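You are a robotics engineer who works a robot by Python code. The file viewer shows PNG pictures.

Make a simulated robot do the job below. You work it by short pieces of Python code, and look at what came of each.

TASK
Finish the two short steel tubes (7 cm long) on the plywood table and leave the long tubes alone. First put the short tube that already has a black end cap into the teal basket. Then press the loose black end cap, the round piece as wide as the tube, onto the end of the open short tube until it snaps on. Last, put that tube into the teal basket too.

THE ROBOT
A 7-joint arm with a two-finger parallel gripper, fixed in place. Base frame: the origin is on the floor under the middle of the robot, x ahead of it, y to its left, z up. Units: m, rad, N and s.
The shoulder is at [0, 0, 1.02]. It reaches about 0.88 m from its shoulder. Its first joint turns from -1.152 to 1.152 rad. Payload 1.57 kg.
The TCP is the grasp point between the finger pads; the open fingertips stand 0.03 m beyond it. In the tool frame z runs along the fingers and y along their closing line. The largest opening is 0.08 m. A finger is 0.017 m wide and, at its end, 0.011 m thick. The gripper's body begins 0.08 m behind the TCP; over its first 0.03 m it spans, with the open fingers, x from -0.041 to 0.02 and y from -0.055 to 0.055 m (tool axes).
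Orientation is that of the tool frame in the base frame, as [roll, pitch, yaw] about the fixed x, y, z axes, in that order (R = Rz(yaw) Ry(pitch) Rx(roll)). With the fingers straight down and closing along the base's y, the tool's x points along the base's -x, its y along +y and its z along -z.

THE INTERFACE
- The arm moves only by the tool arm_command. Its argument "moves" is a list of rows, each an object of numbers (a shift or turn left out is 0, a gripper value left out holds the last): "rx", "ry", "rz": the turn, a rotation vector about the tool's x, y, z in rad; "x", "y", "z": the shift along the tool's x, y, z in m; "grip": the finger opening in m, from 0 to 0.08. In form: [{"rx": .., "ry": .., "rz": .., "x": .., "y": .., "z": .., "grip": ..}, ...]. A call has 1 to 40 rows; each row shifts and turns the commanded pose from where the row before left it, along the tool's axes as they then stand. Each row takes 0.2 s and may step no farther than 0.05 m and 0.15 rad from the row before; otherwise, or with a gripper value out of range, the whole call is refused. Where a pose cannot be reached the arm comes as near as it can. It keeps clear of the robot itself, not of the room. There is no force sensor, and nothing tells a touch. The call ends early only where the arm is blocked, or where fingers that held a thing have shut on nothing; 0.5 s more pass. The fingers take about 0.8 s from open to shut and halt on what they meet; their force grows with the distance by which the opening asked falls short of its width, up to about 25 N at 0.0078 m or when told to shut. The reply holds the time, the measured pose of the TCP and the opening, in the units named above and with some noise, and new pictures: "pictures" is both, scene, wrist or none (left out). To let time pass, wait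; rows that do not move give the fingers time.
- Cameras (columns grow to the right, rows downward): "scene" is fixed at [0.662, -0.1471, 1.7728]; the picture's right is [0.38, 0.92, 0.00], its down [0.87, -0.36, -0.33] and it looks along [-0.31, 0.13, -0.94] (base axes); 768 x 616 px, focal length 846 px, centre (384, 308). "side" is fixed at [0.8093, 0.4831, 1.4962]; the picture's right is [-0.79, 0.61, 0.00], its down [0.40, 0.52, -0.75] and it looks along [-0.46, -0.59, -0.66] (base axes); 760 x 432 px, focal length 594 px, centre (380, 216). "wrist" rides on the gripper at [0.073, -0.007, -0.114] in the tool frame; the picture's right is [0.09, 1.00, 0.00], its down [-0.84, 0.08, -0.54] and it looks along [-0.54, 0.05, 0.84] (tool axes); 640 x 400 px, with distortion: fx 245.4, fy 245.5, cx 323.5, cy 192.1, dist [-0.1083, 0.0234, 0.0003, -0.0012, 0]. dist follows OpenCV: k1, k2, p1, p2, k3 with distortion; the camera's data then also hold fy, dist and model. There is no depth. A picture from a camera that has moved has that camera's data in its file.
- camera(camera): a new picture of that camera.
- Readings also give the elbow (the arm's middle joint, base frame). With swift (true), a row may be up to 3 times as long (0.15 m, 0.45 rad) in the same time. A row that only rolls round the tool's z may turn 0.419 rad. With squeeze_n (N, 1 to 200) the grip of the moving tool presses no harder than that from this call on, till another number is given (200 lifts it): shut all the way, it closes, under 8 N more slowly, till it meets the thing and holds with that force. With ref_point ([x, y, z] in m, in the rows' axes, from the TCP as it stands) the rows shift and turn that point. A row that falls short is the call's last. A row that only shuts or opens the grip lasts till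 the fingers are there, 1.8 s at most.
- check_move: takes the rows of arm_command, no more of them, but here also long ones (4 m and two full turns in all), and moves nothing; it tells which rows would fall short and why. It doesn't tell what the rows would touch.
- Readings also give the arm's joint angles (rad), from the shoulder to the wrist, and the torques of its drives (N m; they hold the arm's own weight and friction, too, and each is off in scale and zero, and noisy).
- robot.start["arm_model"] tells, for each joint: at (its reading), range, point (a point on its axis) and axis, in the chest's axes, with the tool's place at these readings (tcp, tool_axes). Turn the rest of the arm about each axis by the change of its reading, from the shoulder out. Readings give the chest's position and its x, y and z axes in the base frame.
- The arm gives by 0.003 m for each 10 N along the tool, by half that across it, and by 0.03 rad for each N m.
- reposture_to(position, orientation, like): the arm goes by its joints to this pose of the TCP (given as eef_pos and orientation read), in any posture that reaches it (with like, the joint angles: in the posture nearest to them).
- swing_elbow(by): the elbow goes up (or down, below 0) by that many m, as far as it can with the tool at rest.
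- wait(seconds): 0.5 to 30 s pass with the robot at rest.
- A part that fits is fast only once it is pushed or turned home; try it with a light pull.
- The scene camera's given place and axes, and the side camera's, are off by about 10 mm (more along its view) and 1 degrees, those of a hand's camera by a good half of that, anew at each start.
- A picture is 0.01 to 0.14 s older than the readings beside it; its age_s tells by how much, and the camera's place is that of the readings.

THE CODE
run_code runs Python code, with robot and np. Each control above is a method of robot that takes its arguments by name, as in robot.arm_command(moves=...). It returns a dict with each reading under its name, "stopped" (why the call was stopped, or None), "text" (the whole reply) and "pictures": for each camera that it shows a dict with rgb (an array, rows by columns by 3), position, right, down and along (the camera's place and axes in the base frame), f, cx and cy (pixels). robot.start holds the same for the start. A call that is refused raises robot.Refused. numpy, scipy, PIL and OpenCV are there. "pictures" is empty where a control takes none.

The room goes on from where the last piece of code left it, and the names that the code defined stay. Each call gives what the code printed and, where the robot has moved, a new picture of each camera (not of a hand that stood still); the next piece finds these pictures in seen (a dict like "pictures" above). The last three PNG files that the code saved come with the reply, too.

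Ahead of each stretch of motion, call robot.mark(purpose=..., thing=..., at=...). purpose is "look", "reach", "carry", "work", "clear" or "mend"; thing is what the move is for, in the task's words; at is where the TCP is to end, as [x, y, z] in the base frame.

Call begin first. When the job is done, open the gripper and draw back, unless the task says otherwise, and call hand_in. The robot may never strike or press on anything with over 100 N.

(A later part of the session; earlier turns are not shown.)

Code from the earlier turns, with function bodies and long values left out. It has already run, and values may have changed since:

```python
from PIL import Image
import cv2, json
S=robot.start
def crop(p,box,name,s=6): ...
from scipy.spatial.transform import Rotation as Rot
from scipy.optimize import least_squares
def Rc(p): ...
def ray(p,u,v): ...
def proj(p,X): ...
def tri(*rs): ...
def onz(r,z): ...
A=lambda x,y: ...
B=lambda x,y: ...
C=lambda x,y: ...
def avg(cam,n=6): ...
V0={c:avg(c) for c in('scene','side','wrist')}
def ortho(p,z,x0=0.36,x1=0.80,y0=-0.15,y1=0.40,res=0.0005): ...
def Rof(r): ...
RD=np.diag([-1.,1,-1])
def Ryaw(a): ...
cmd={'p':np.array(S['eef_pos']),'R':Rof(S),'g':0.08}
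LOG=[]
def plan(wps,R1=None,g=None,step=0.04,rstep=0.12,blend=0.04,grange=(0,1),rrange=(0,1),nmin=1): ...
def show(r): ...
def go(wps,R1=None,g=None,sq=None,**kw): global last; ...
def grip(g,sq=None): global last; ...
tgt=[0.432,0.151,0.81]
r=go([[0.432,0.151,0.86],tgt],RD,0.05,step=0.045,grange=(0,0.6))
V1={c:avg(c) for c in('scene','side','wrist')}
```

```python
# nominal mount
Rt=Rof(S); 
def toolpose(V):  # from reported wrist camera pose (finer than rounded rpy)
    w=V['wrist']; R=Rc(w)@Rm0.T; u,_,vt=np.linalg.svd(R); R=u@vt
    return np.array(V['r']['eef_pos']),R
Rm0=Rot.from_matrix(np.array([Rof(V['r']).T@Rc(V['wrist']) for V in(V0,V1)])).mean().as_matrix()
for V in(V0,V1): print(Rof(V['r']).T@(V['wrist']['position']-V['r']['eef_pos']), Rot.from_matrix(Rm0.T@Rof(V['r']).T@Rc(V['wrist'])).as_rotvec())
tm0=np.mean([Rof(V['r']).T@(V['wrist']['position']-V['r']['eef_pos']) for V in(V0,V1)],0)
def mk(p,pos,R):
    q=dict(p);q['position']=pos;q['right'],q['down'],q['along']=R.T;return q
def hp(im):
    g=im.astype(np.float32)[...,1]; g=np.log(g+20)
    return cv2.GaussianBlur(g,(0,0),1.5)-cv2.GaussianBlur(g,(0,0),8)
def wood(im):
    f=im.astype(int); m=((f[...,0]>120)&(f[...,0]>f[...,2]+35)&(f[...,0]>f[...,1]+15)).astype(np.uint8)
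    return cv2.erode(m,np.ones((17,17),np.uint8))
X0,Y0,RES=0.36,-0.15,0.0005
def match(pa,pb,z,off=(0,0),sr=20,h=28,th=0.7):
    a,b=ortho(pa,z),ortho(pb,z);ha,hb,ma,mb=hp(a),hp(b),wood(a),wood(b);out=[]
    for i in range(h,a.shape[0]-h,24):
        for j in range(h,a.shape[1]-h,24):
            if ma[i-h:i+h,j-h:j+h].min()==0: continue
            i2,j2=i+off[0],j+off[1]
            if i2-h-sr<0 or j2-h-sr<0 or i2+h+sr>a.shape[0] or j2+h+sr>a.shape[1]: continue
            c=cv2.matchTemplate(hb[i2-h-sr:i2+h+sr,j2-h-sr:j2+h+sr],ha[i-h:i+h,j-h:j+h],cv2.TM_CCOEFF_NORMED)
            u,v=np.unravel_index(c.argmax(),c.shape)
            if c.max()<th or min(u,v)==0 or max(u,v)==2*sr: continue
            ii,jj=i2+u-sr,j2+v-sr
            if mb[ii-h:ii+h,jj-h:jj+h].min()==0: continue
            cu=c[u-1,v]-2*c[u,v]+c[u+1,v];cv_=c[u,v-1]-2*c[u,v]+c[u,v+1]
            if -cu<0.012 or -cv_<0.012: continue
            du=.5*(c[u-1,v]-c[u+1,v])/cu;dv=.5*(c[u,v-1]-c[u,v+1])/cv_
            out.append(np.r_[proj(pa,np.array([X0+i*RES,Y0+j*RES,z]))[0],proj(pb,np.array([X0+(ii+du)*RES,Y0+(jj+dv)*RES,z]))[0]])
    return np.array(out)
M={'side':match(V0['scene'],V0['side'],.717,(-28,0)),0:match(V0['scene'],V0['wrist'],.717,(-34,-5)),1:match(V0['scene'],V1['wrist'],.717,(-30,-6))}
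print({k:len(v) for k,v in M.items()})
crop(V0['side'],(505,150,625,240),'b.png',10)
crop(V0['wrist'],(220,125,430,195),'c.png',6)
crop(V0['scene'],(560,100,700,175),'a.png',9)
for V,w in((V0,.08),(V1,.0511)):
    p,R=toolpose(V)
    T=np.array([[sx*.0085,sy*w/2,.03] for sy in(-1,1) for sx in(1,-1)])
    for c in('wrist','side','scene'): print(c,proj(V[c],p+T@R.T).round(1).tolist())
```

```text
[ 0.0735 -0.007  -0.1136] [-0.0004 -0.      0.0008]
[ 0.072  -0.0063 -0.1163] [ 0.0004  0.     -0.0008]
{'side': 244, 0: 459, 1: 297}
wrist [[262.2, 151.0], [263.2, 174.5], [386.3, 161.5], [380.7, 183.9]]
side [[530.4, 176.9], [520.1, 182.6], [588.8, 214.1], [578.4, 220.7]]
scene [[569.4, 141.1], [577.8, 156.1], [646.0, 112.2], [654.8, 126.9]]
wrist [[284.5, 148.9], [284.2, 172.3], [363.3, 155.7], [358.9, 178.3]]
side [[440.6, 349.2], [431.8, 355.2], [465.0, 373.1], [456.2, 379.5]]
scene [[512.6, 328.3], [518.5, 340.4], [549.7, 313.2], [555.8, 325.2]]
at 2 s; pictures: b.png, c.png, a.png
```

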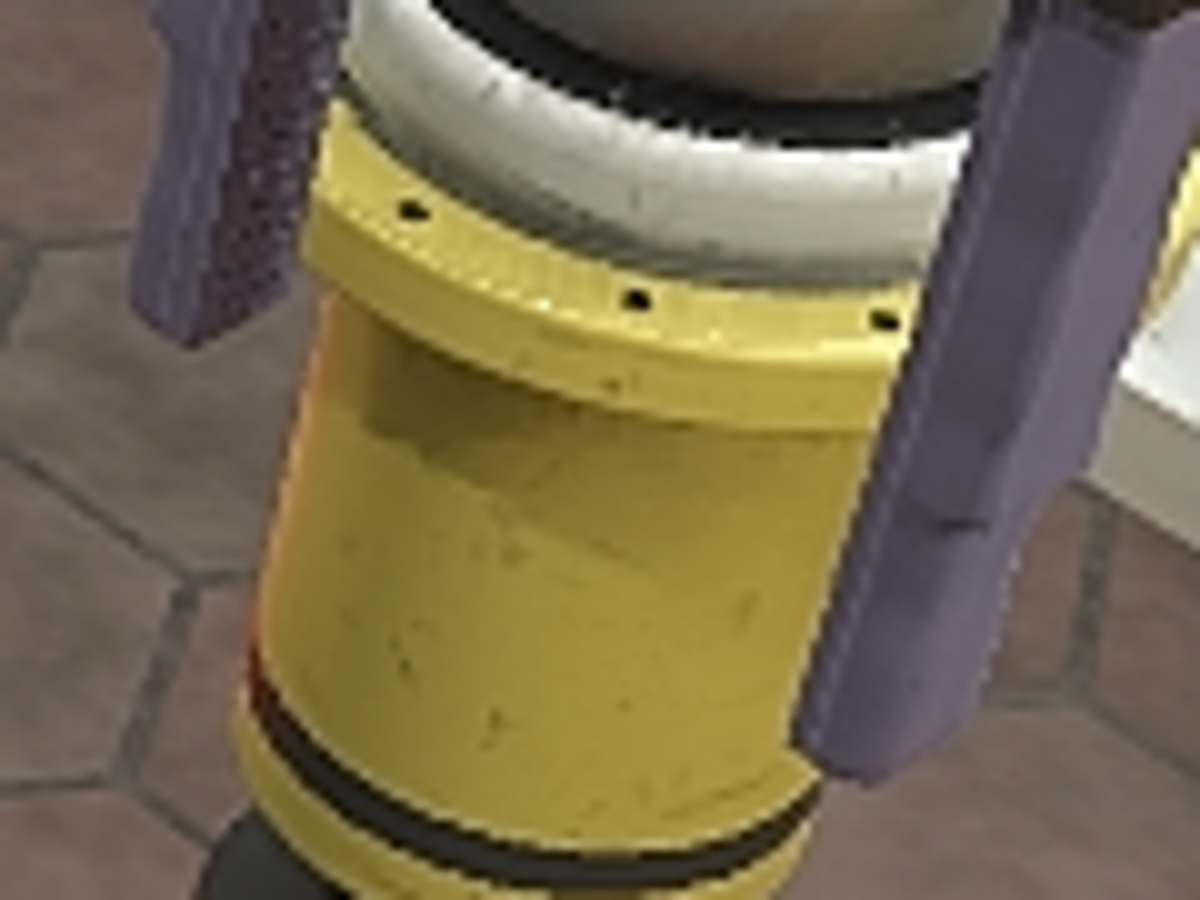

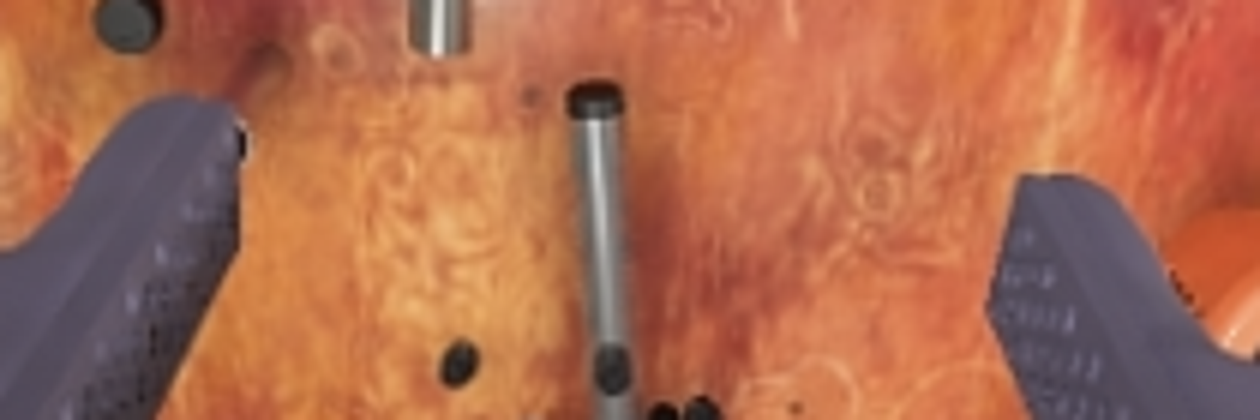

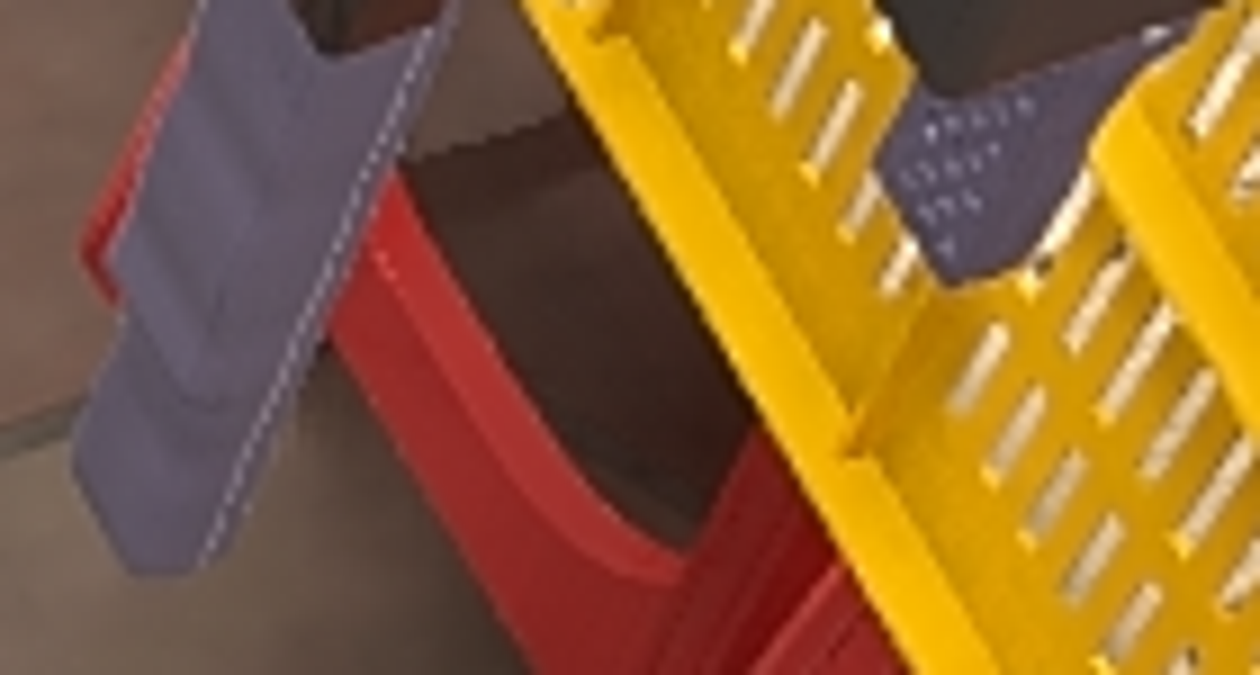

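```python
print(V1['wrist']['position'],seen['wrist']['position'])
for i in range(4): print(robot.camera(camera='wrist')['pictures']['wrist']['position'])
r=robot.wait(seconds=0.5);show(r)
for i in range(2):
    w=robot.camera(camera='wrist')['pictures']['wrist'];print(w['position'],w['along'],Rof(r).T@(w['position']-r['eef_pos']))
```

```text
[0.3591 0.1442 0.926 ] [0.3591 0.1442 0.926 ]
[0.3591 0.1442 0.926 ]
[0.3591 0.1442 0.926 ]
[0.3591 0.1442 0.926 ]
[0.3591 0.1442 0.926 ]
t 2.8 pos [0.4304, 0.1505, 0.8099] cmd [0.432 0.151 0.81 ] ori [-3.141, -0.004, -3.141] w 0.0511 stop None
   q [-0.335, 0.536, 0.473, 1.518, 0.002, 0.618, 0.333] tau [0.29, -11.38, -6.58, -2.97, -0.1, 0.09, -0.07]
[0.3588 0.1442 0.9264] [ 0.5364  0.0497 -0.8424] [ 0.0721 -0.0063 -0.1162]
[0.3588 0.1442 0.9264] [ 0.5364  0.0497 -0.8424] [ 0.0721 -0.0063 -0.1162]
at 3 s; pictures: scene, wrist, side
```

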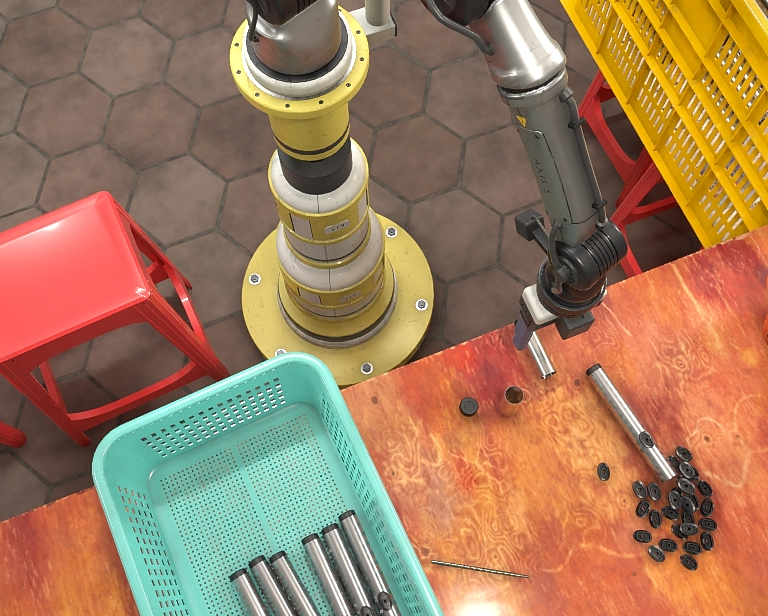

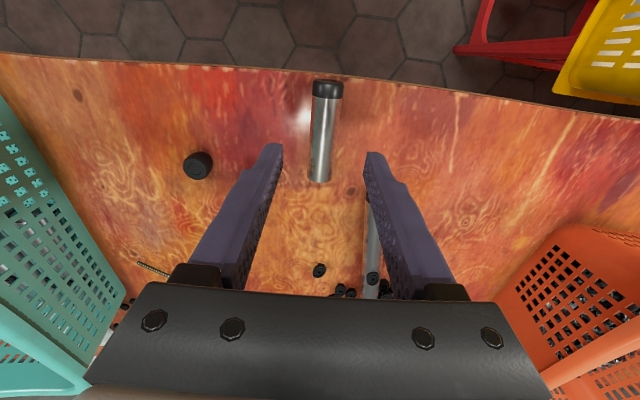

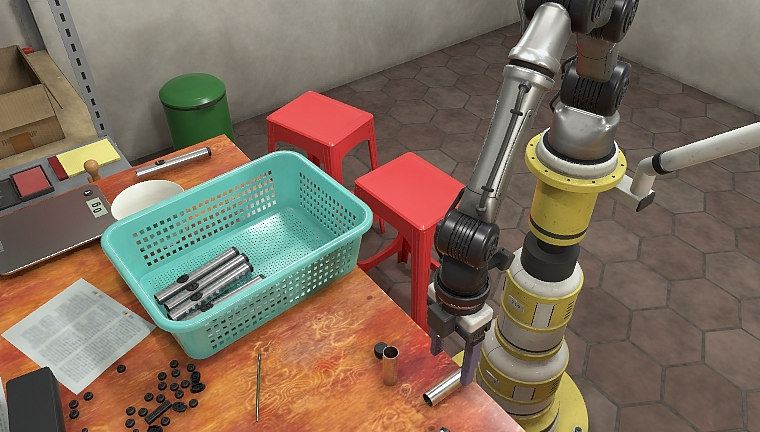

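```python
AM=S['arm_model']
def fk(q):
    p=np.array(AM['tcp']);R=np.array(AM['tool_axes']).T
    for i in range(6,-1,-1):
        Ri=Rot.from_rotvec(np.array(AM['axis'][i])*(q[i]-AM['at'][i])).as_matrix();o=np.array(AM['point'][i])
        p=o+Ri@(p-o);R=Ri@R
    return p+[0,0,1.02],R
for rr in (S,V1['r'],r):
    p,R=fk(rr['joint angles']);print(p,rr['eef_pos'],Rot.from_matrix(R).as_euler('xyz'),rr['chest position'])
px=lambda box,s,x,y:np.array([box[0]+x/s-.5,box[1]+y/s-.5])
# fingertip inner corners: (view,cam,sx,sy,uv)
F=[(0,'side',1,-1,px((505,150),10,285,296)),(0,'side',-1,-1,px((505,150),10,190,352)),(0,'side',-1,1,px((505,150),10,788,745)),
   (0,'scene',1,1,px((560,100),9,872,160)),(0,'scene',-1,1,px((560,100),9,950,290)),(0,'scene',-1,-1,px((560,100),9,225,560)),
   (0,'wrist',1,-1,px((220,125),6,236,104)),(0,'wrist',-1,-1,px((220,125),6,241,250)),(0,'wrist',1,1,px((220,125),6,1020,173)),(0,'wrist',-1,1,px((220,125),6,984,312)),
   (1,'wrist',1,-1,px((170,60),5,564,421)),(1,'wrist',-1,-1,px((170,60),5,565,538)),(1,'wrist',1,1,px((170,60),5,985,459)),(1,'wrist',-1,1,px((170,60),5,962,575)),
   (1,'side',1,-1,px((360,310),8,665,326)),(1,'side',-1,-1,px((360,310),8,596,374)),(1,'side',-1,1,px((360,310),8,798,572))]
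VS={0:V0,1:V1}
def cams(x):
    c={}
    for k,n in enumerate(('scene','side')):
        p=V0[n];c[n]=mk(p,p['position']+x[6*k:6*k+3],Rot.from_rotvec(x[6*k+3:6*k+6]).as_matrix()@Rc(p))
    tm=tm0+x[12:15];Rm=Rot.from_rotvec(x[15:18]).as_matrix()@Rm0;T={}
    for n,(k,V) in enumerate(VS.items()):
        p,R=toolpose(V);e=x[20+6*n:26+6*n];p=p+e[:3];R=Rot.from_rotvec(e[3:]).as_matrix()@R
        T[k]=(p,R);c[k]=mk(V['wrist'],p+R@tm,R@Rm)
    c['tool']=mk(V0['wrist'],tm,Rm)
    return c,T
def pinz(p,uv,z):
    d=np.c_[(uv[:,0]-p['cx'])/p['f'],(uv[:,1]-p['cy'])/p['f'],np.ones(len(uv))]@Rc(p).T
    return p['position']+d*((z-p['position'][2])/d[:,2])[:,None]
def res(x,v=False):
    c,T=cams(x);z=.717+x[18];o=[]
    for k,m in M.items():
        e=(proj(c[k],pinz(c['scene'],m[:,:2],z))-m[:,2:]);o.append(e.ravel()/0.5)
        if v: print(k,len(m),np.median(np.abs(e),0))
    for k,cam,sx,sy,uv in F:
        p,R=T[k];X=p+R@np.array([sx*.0085,sy*(VS[k]['r']['width']/2+x[19]),.03])
        e=proj(c[k if cam=='wrist' else cam],X)[0]-uv;o.append(e/0.6)
        if v: print(k,cam,sx,sy,e)
    sig=np.r_[[.01]*3,[.015]*3,[.01]*3,[.015]*3,[.005]*3,[.008]*3,.05,.001,np.tile([.001]*3+[.002]*3,len(VS))]
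    o.append(x/sig);return np.concatenate(o)
def ba(v=True):
    global CAM,TP,ZT,XS
    s=least_squares(res,np.zeros(20+6*len(VS)),loss='soft_l1',f_scale=1.5,x_scale=.01);XS=s.x
    if v: res(s.x,True)
    CAM,TP=cams(s.x);ZT=.717+s.x[18]
    print(s.x[:18].reshape(3,6),'\nZT',ZT,'+-',np.sqrt(np.linalg.inv(s.jac.T@s.jac)[18,18]),'dw',s.x[19],'\n',s.x[20:].reshape(-1,6))
ba()
```

```text
[0.3607 0.2065 1.1186] [0.3612, 0.2071, 1.1186] [-3.1415 -0.0002  3.1397] [-0.0012, 0.0003, 1.0207]
[0.4308 0.1502 0.8107] [0.4306, 0.1505, 0.8094] [-3.1413 -0.0044 -3.1412] [-0.0012, 0.0003, 1.0207]
[0.4307 0.1502 0.8114] [0.4304, 0.1505, 0.8099] [ 3.1416 -0.0034 -3.1412] [-0.0012, 0.0003, 1.0207]
side 244 [0.0277 0.017 ]
0 459 [0.0365 0.038 ]
1 297 [0.0525 0.0473]
0 side 1 -1 [ 0.4927 -0.0728]
0 side -1 -1 [-0.3084  0.0028]
0 side -1 1 [-0.5329 -0.1748]
0 scene 1 1 [-0.014  -0.2592]
0 scene -1 1 [ 0.1404 -0.0065]
0 scene -1 -1 [ 1.0145 -0.6384]
0 wrist 1 -1 [-0.0349 -0.2448]
0 wrist -1 -1 [0.268  0.0078]
0 wrist 1 1 [-0.3921 -0.3021]
0 wrist -1 1 [-0.1428 -0.0275]
1 wrist 1 -1 [-0.274  -0.2783]
1 wrist -1 -1 [-0.583   0.8212]
1 wrist 1 1 [ 0.2939 -0.4292]
1 wrist -1 1 [0.2701 0.1195]
1 side 1 -1 [-0.2473  0.4059]
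1 side -1 -1 [-0.3838  0.3664]
1 side -1 1 [-0.4549  0.9709]
[[ 0.0044  0.0001 -0.0082  0.      0.0147  0.0117]
 [ 0.0039 -0.0027  0.0023  0.0014  0.0034  0.0023]
 [-0.0064  0.0014  0.0022  0.0063  0.0038  0.001 ]] 
ZT 0.718138254387846 +- 0.0011850739659691179 dw 0.000922553912167496 
 [[-0.0003 -0.0002  0.0001  0.0006  0.0001  0.0003]
 [ 0.0002  0.0002 -0.0001 -0.0007  0.0003 -0.0006]]
at 3 s; pictures: none, as the robot has not moved
```

```python
A=lambda x,y:ray(CAM['scene'],440+x/6-.5,300+y/6-.5)
B=lambda x,y:ray(CAM['side'],350+x/6-.5,320+y/6-.5)
C1=lambda x,y:ray(CAM[1],*px((170,60),5,x,y))
print('tube top',tri(A(446,571),B(246,194)))
print('cap top',tri(A(175,634),B(186,165),C1(122,545)))
print('open end',tri(A(653,452),B(466,480)),onz(C1(748,590),ZT+.0115))
print('cap end',tri(A(495,115),B(708,305)),onz(C1(793,105),ZT+.0115),onz(C1(712,140),ZT+.0115),onz(C1(868,150),ZT+.0115))
A2=lambda x,y:ray(CAM['scene'],x/2-.5,y/2-.5);B2=lambda x,y:ray(CAM['side'],x/2-.5,y/2-.5)
print('rim corner near-left',tri(A2(640,722),B2(742,430)),'near-right',tri(A2(200,890),B2(572,303)))
for z in(0.84,):
  for u in[(400,775),(560,712),(250,845),(700,830),(880,1225),(190,980),(275,1225)]: print(u,onz(A2(*u),z))
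print('floor')
for u in[(310,945),(610,805),(470,880),(500,1000),(680,980),(380,1150)]: print(u,onz(A2(*u),ZT+.003))
print('long caps')
for u in[(475,1143),(513,1115),(556,1105),(620,1070),(660,1052),(693,1024)]: print(u,onz(A2(*u),ZT+.014))
im=V0['side']['rgb'].copy();im=cv2.resize(im,None,fx=2,fy=2,interpolation=cv2.INTER_CUBIC)
for z,col in((.82,(255,0,0)),(.84,(0,0,255)),(.86,(255,0,255))):
  for u in[(400,775),(560,712),(250,845),(700,830),(880,1225),(190,980),(275,1225)]:
    q=proj(CAM['side'],onz(A2(*u),z))[0]*2+.5;cv2.circle(im,(int(q[0]),int(q[1])),3,col,-1)
Image.fromarray(im).save('a.png')
```

```text
tube top (array([0.4879, 0.0848, 0.7882]), [0.0002, 0.0002])
cap top (array([0.4698, 0.0393, 0.7351]), [0.0004, 0.0007, 0.0003])
open end (array([0.4703, 0.15  , 0.73  ]), [0.0001, 0.0001]) [0.4715 0.1501 0.7296]
cap end (array([0.3902, 0.1506, 0.7322]), [0.0001, 0.0001]) [0.3896 0.15   0.7296] [0.3956 0.1385 0.7296] [0.3949 0.1618 0.7296]
rim corner near-left (array([ 0.3782, -0.1147,  0.8516]), [0.0038, 0.0038]) near-right (array([ 0.3799, -0.3756,  0.8371]), [0.0031, 0.0031])
(400, 775) [ 0.3567 -0.2521  0.84  ]
(560, 712) [ 0.3555 -0.156   0.84  ]
(250, 845) [ 0.3637 -0.3416  0.84  ]
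(700, 830) [ 0.4496 -0.1066  0.84  ]
(880, 1225) [ 0.6772 -0.0954  0.84  ]
(190, 980) [ 0.4233 -0.3921  0.84  ]
(275, 1225) [ 0.5609 -0.3843  0.84  ]
floor
(310, 945) [ 0.399  -0.3495  0.7211]
(610, 805) [ 0.3854 -0.1483  0.7211]
(470, 880) [ 0.3976 -0.2456  0.7211]
(500, 1000) [ 0.4743 -0.2519  0.7211]
(680, 980) [ 0.504  -0.1463  0.7211]
(380, 1150) [ 0.5303 -0.3456  0.7211]
long caps
(475, 1143) [ 0.5488 -0.2909  0.7321]
(513, 1115) [ 0.5422 -0.2652  0.7321]
(556, 1105) [ 0.5463 -0.2398  0.7321]
(620, 1070) [ 0.5416 -0.198   0.7321]
(660, 1052) [ 0.5408 -0.1724  0.7321]
(693, 1024) [ 0.5329 -0.1483  0.7321]
at 3 s; pictures: a.png
```

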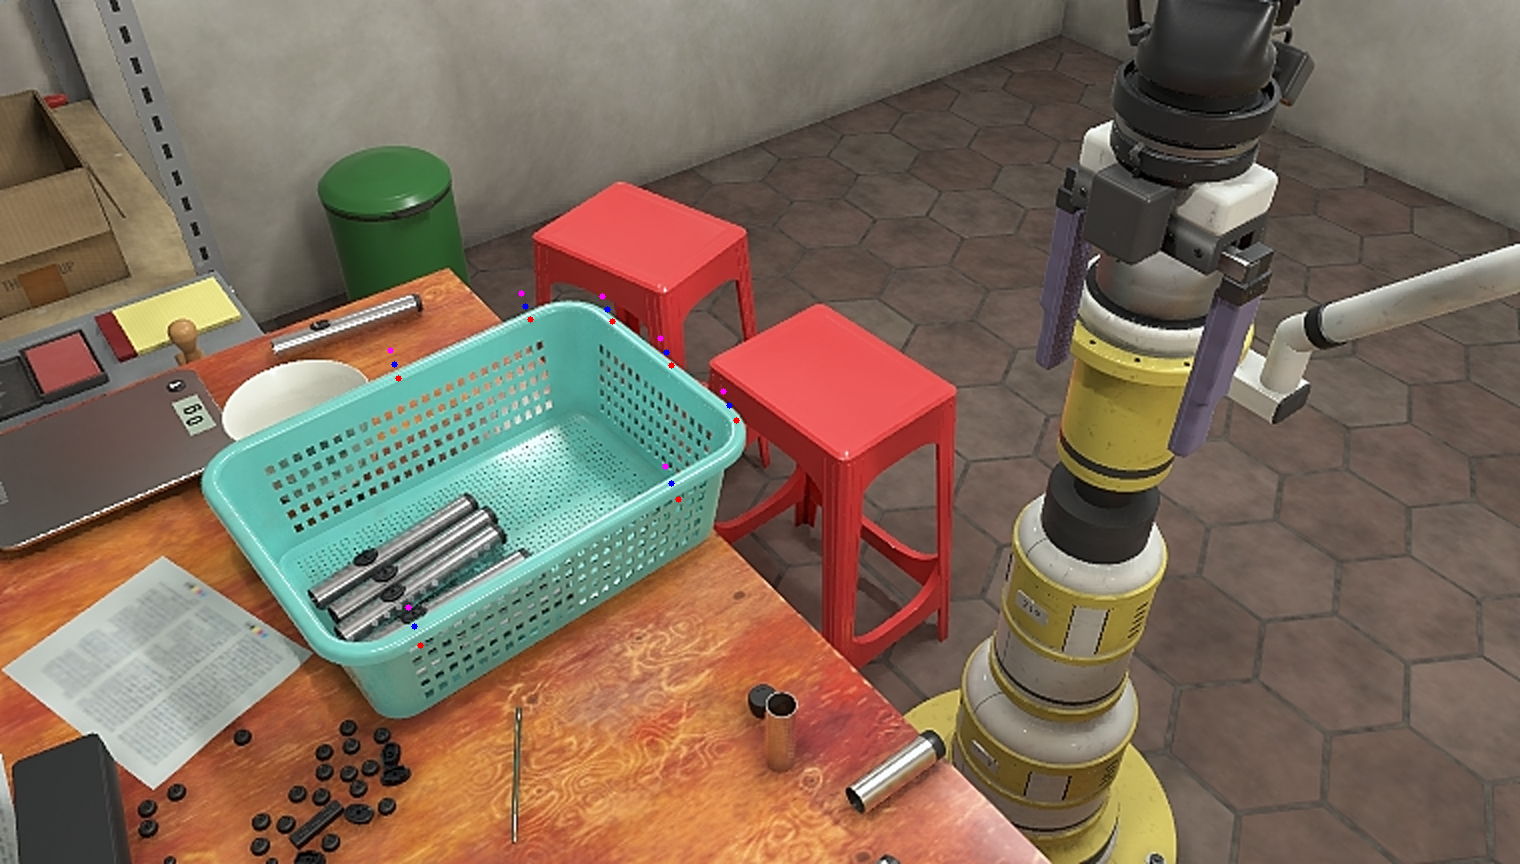

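```python
r=go([[0.4325,0.1505,0.7515]],step=0.03)
r=grip(0.0,sq=18)
V2={c:avg(c) for c in('scene','side','wrist')};V2['r']=r
crop(V2['wrist'],(130,40,430,260),'c.png',4)
```

```text
t 3.8 pos [0.4328, 0.1494, 0.7534] cmd [0.4325 0.1505 0.7515] ori [-3.141, -0.006, -3.141] w 0.0511 stop None
   q [-0.333, 0.649, 0.518, 1.466, 0.002, 0.511, 0.33] tau [-0.03, -12.22, -6.23, -2.35, -0.12, -0.05, -0.02]
t 5.4 pos [0.4329, 0.1495, 0.7534] cmd [0.4325 0.1505 0.7515] ori [-3.139, 0.004, -3.141] w 0.0216 stop None
   q [-0.335, 0.644, 0.522, 1.471, -0.009, 0.499, 0.344] tau [0.26, -11.67, -6.47, -2.66, -0.08, 0.06, -0.07]
at 5 s; pictures: scene, wrist, side, c.png
```

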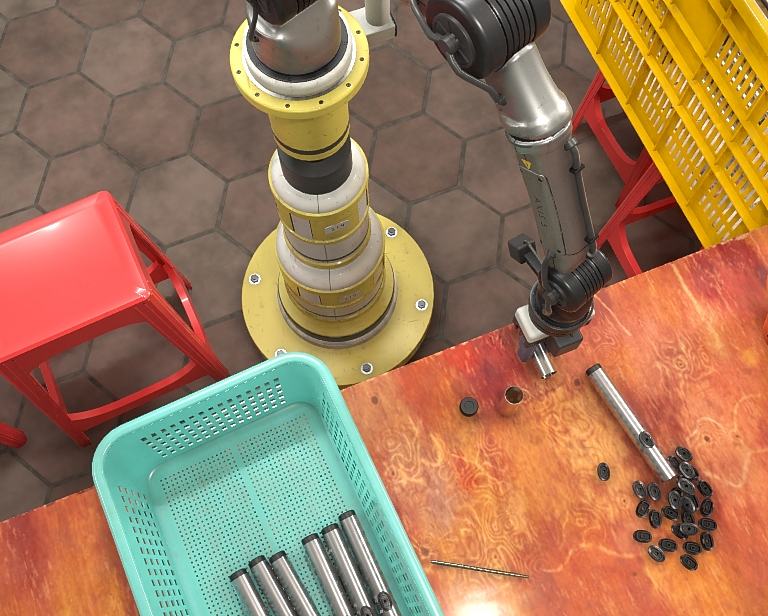

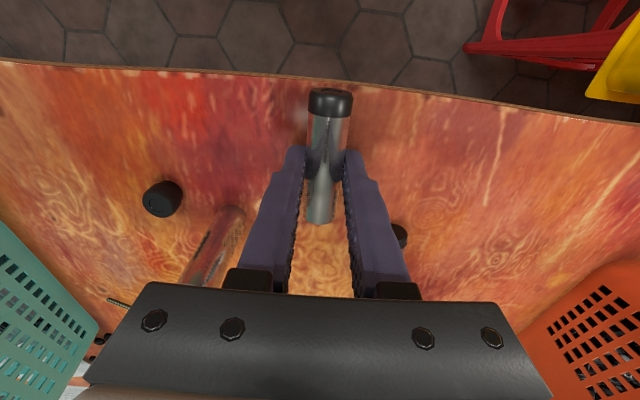

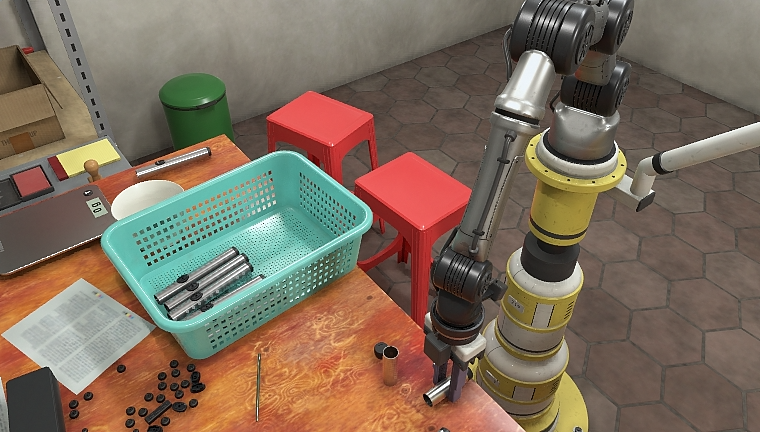

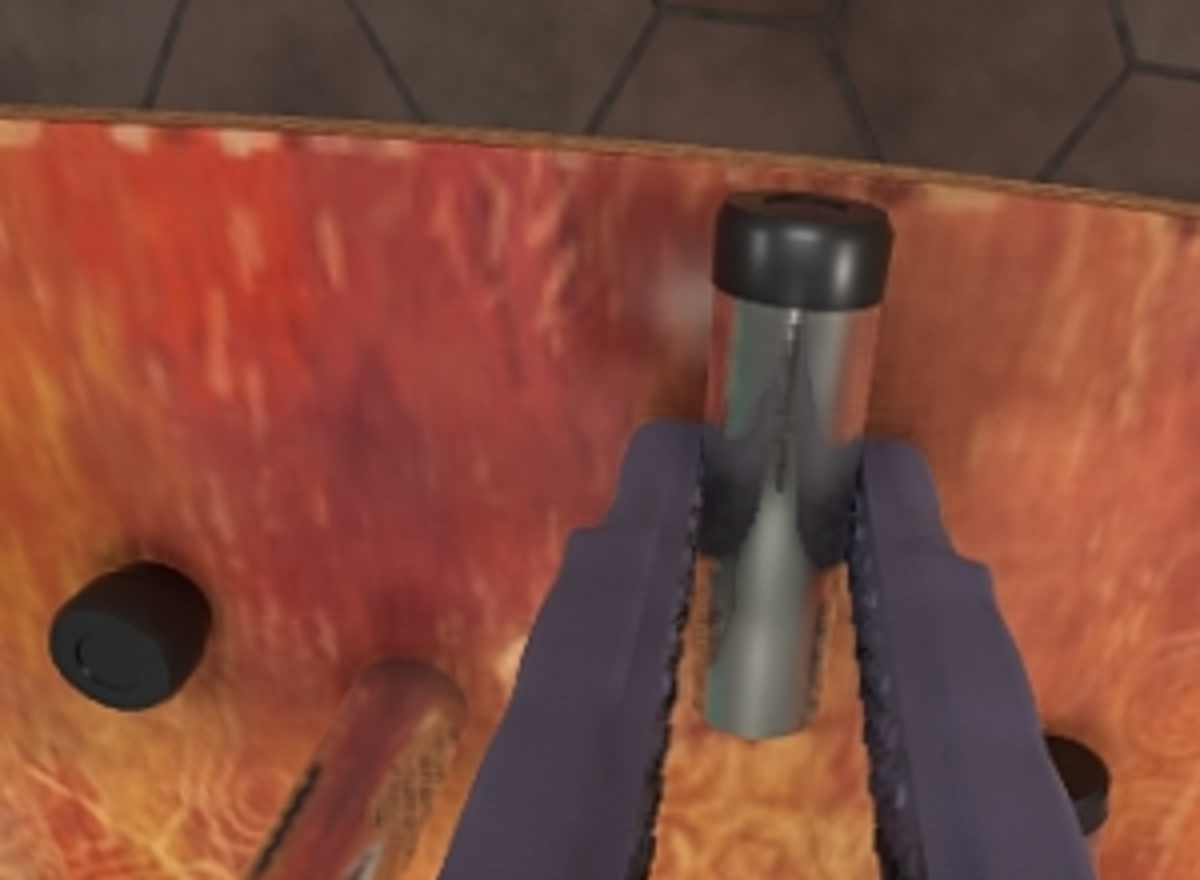

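```python
crop(V0['scene'],(210,495,410,616),'a.png',6)
crop(V0['side'],(140,230,290,330),'b.png',8)
```

```text
at 5 s; pictures: a.png, b.png
```

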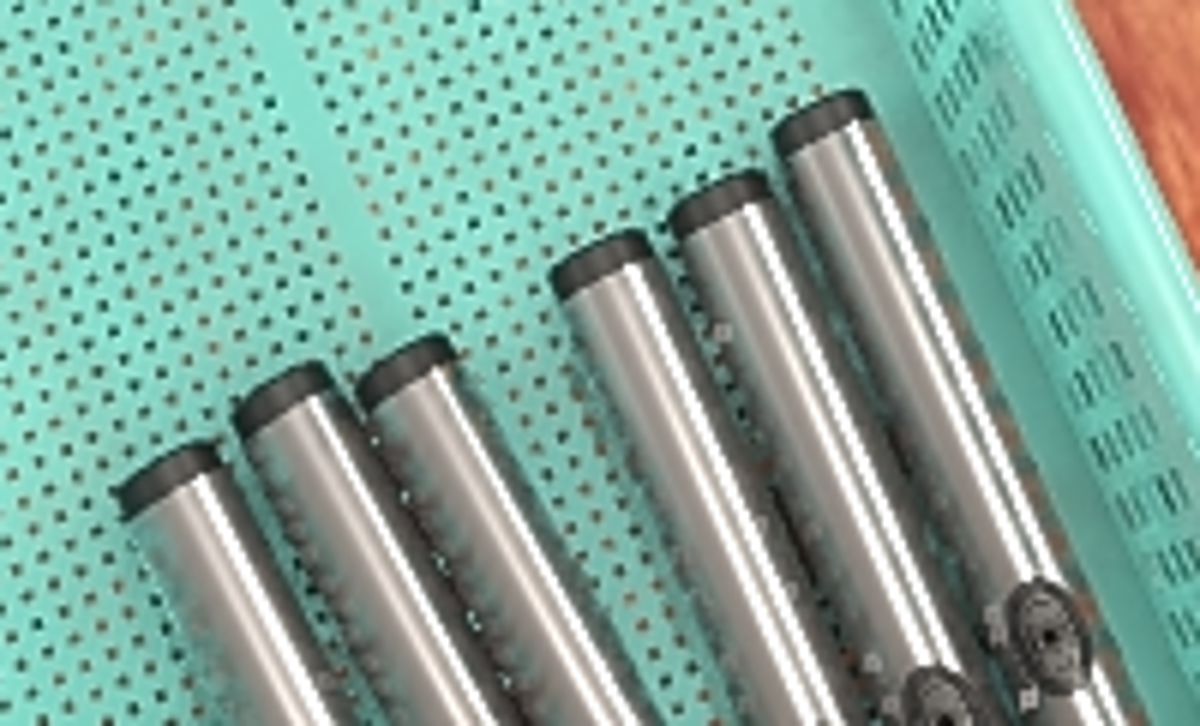

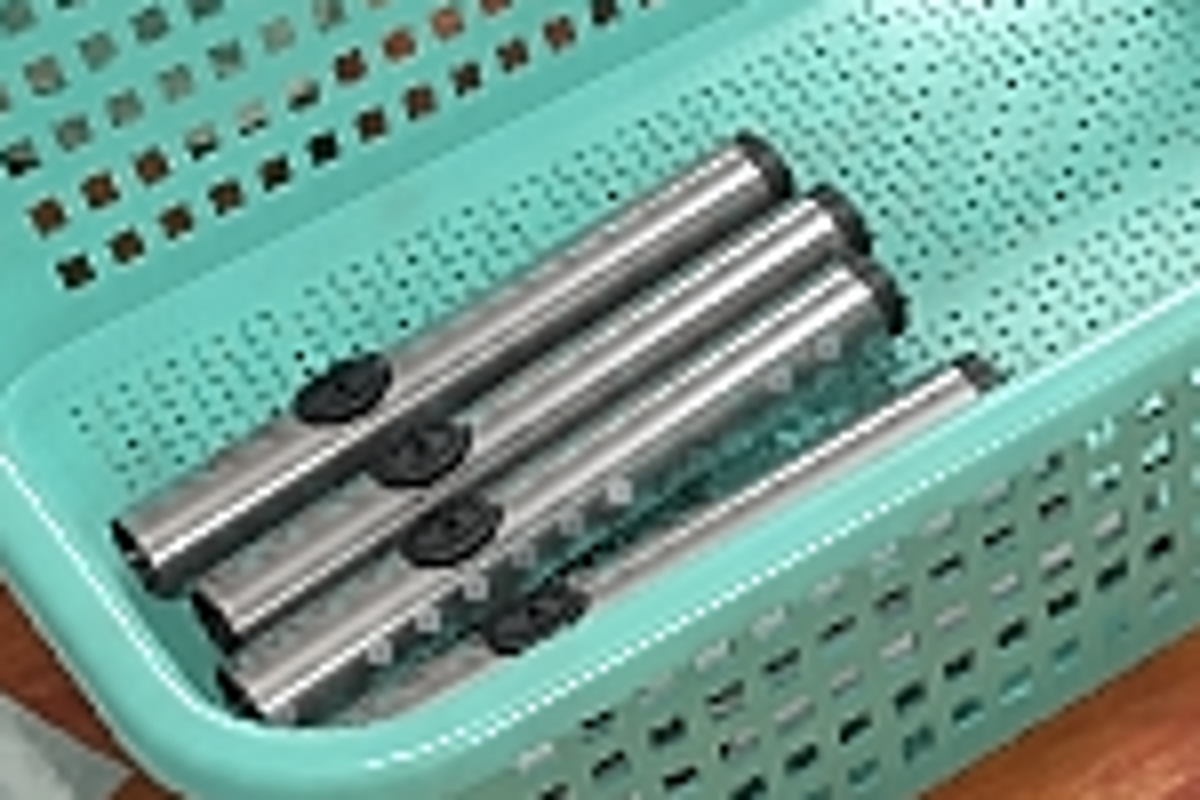

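```python
for a,b in(((170,480),(760,172)),((283,402),(836,224)),((406,374),(872,295))):
    print(tri(ray(CAM['scene'],*px((210,495),6,*a)),ray(CAM['side'],*px((140,230),8,*b))))
w=[[0.4325,0.1505,0.905],[0.478,-0.285,0.905],[0.478,-0.285,0.757]]
rows=plan(w,step=0.045,blend=0.07)[0];print(len(rows),robot.check_move(moves=rows)['text'])
```

```text
(array([ 0.553 , -0.2907,  0.7351]), [0.0002, 0.0002])
(array([ 0.5472, -0.2657,  0.7348]), [0.0004, 0.0004])
(array([ 0.551 , -0.2417,  0.7341]), [0.0005, 0.0005])
18 every row is in reach
at 5 s; pictures: scene, wrist, side
```

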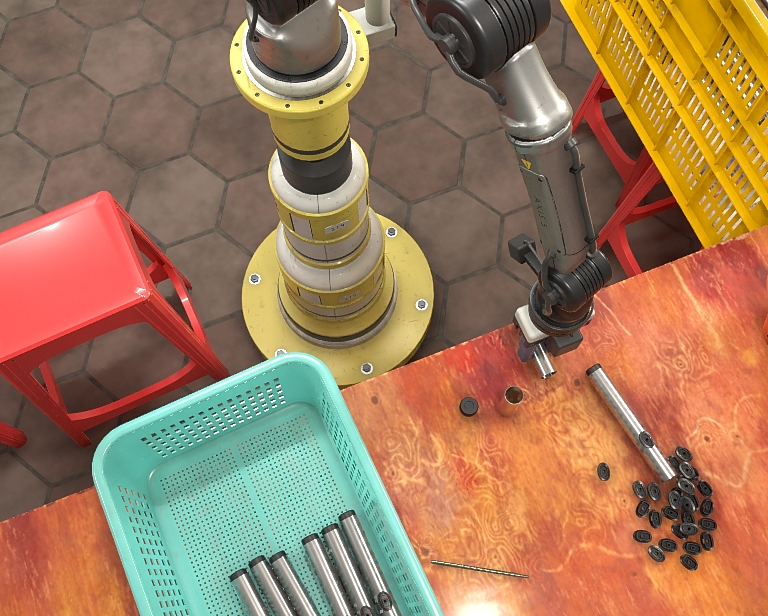

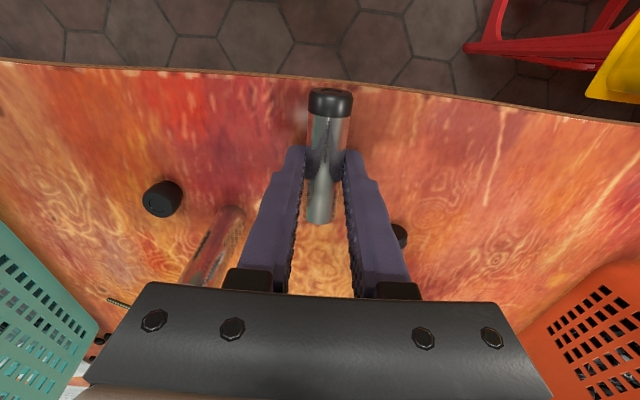

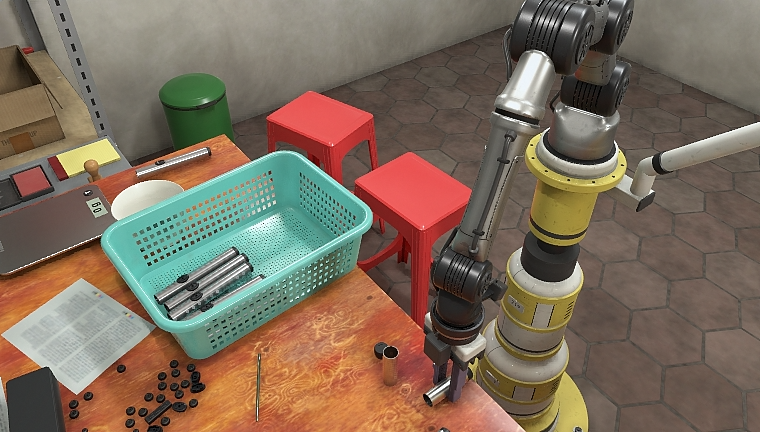

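```python
robot.mark(purpose='carry',thing='short tube with the black end cap',at=[0.478,-0.28,0.756])
r=go([[0.4325,0.1505,0.90],[0.478,-0.28,0.90],[0.478,-0.28,0.7565]],step=0.044,blend=0.07)
V3={c:avg(c) for c in('scene','side','wrist')};V3['r']=r
print(V3['wrist']['position'],Rof(r).T@(V3['wrist']['position']-r['eef_pos']),fk(r['joint angles'])[0])
print(Rof(V2['r']).T@(V2['wrist']['position']-V2['r']['eef_pos']),fk(V2['r']['joint angles'])[0])
crop(V3['side'],(210,170,340,280),'b.png',8)
```

```text
t 9.6 pos [0.4763, -0.2845, 0.7554] cmd [ 0.478  -0.28    0.7565] ori [-3.141, 0.003, -3.139] w 0.0216 stop None
   q [0.538, 0.901, 0.361, 1.098, 0.003, 0.778, -0.539] tau [0.01, -13.94, -6.85, -2.97, -0.02, 0.19, -0.07]
[ 0.4048 -0.2906  0.8707] [ 0.0712 -0.006  -0.1155] [ 0.4771 -0.2842  0.7568]
[ 0.072  -0.0051 -0.1133] [0.4337 0.15   0.753 ]
at 10 s; pictures: scene, wrist, side, b.png
```

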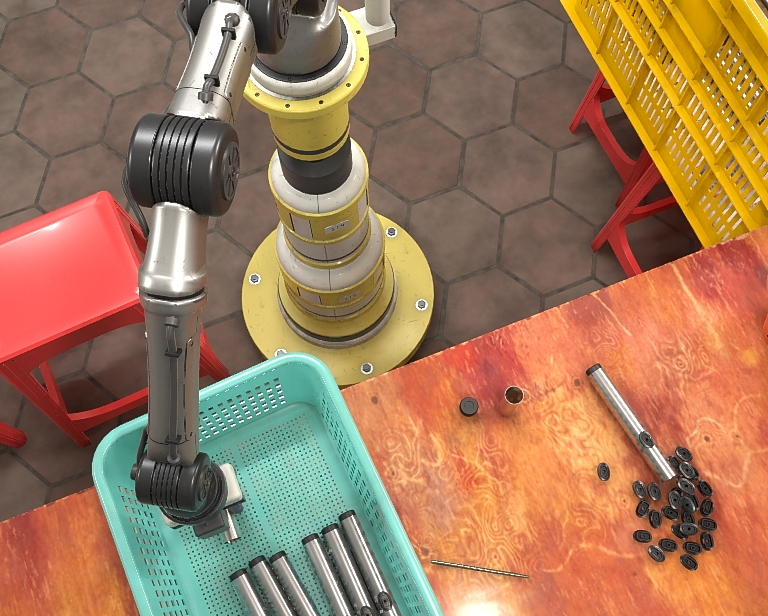

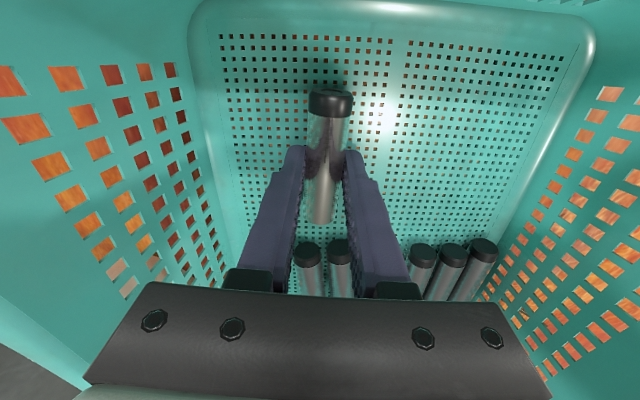

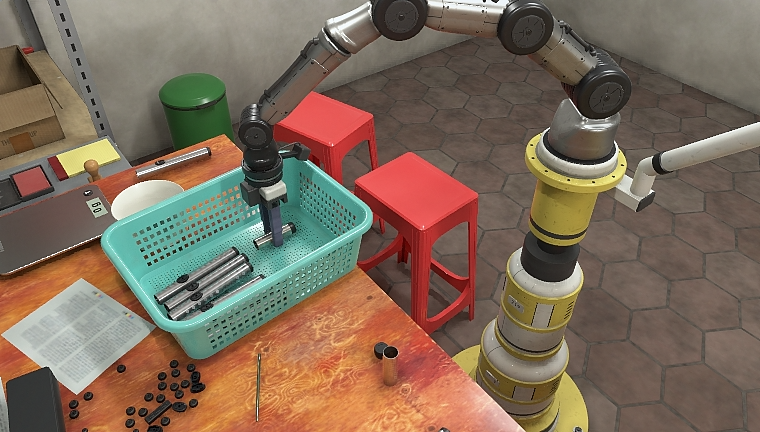

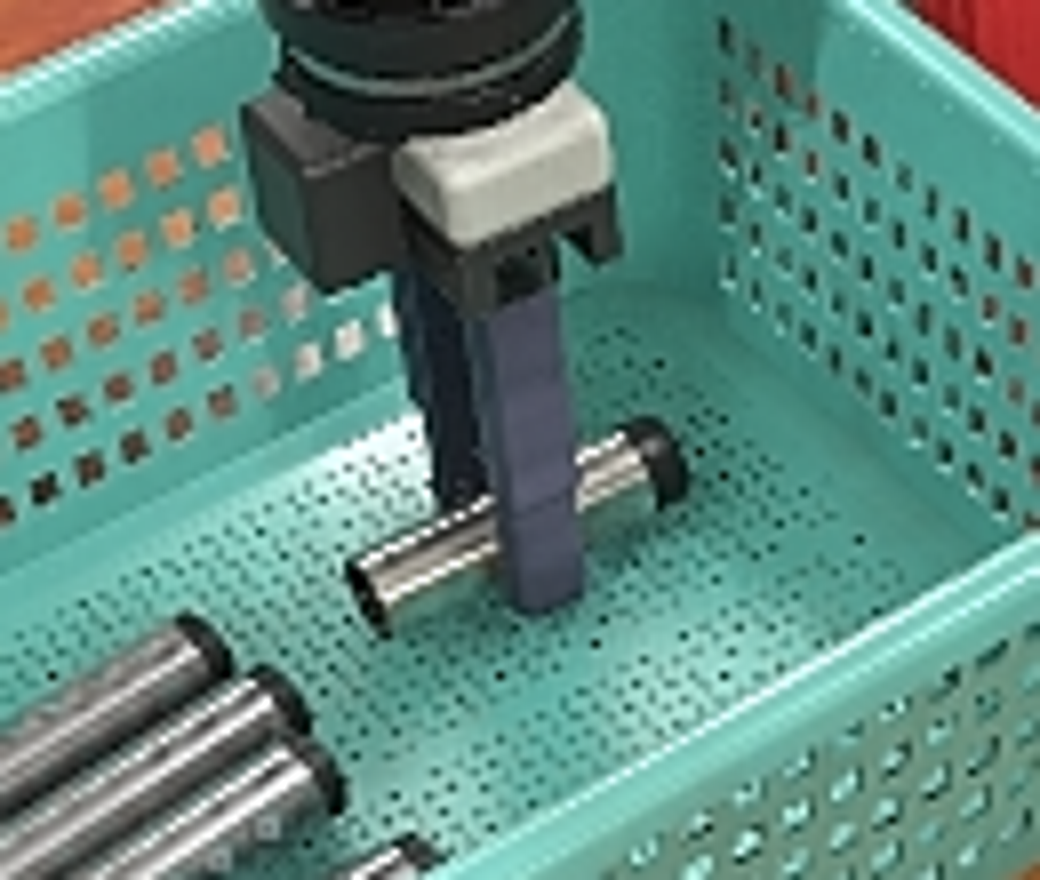

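```python
robot.mark(purpose='clear',thing='short tube with the black end cap',at=[0.478,-0.28,0.756])
r=grip(0.04)
robot.mark(purpose='reach',thing='loose black end cap',at=[0.47,0.0393,0.756])
r=go([[0.478,-0.28,0.895],[0.47,0.0393,0.895],[0.47,0.0393,0.79]],step=0.044,blend=0.06)
V4={c:avg(c) for c in('scene','side','wrist')};V4['r']=r
print(V4['wrist']['position'],Rof(r).T@(V4['wrist']['position']-r['eef_pos']),fk(r['joint angles'])[0])
crop(V4['wrist'],(230,80,470,290),'c.png',5)
```

```text
t 10.2 pos [0.4762, -0.2844, 0.7553] cmd [ 0.478  -0.28    0.7565] ori [-3.141, 0.003, -3.141] w 0.0402 stop None
   q [0.538, 0.901, 0.361, 1.098, 0.003, 0.778, -0.539] tau [0.32, -14.03, -7.34, -3.67, -0.14, 0.13, -0.03]
t 13.6 pos [0.4691, 0.0394, 0.7917] cmd [0.47   0.0393 0.79  ] ori [-3.141, 0.001, -3.139] w 0.0402 stop None
   q [-0.084, 0.583, 0.513, 1.431, 0.0, 0.613, 0.086] tau [0.04, -11.68, -6.73, -3.11, -0.04, 0.07, -0.03]
[0.3963 0.0336 0.9066] [ 0.0727 -0.0057 -0.115 ] [0.4688 0.0395 0.7916]
at 14 s; pictures: scene, wrist, side, c.png
```

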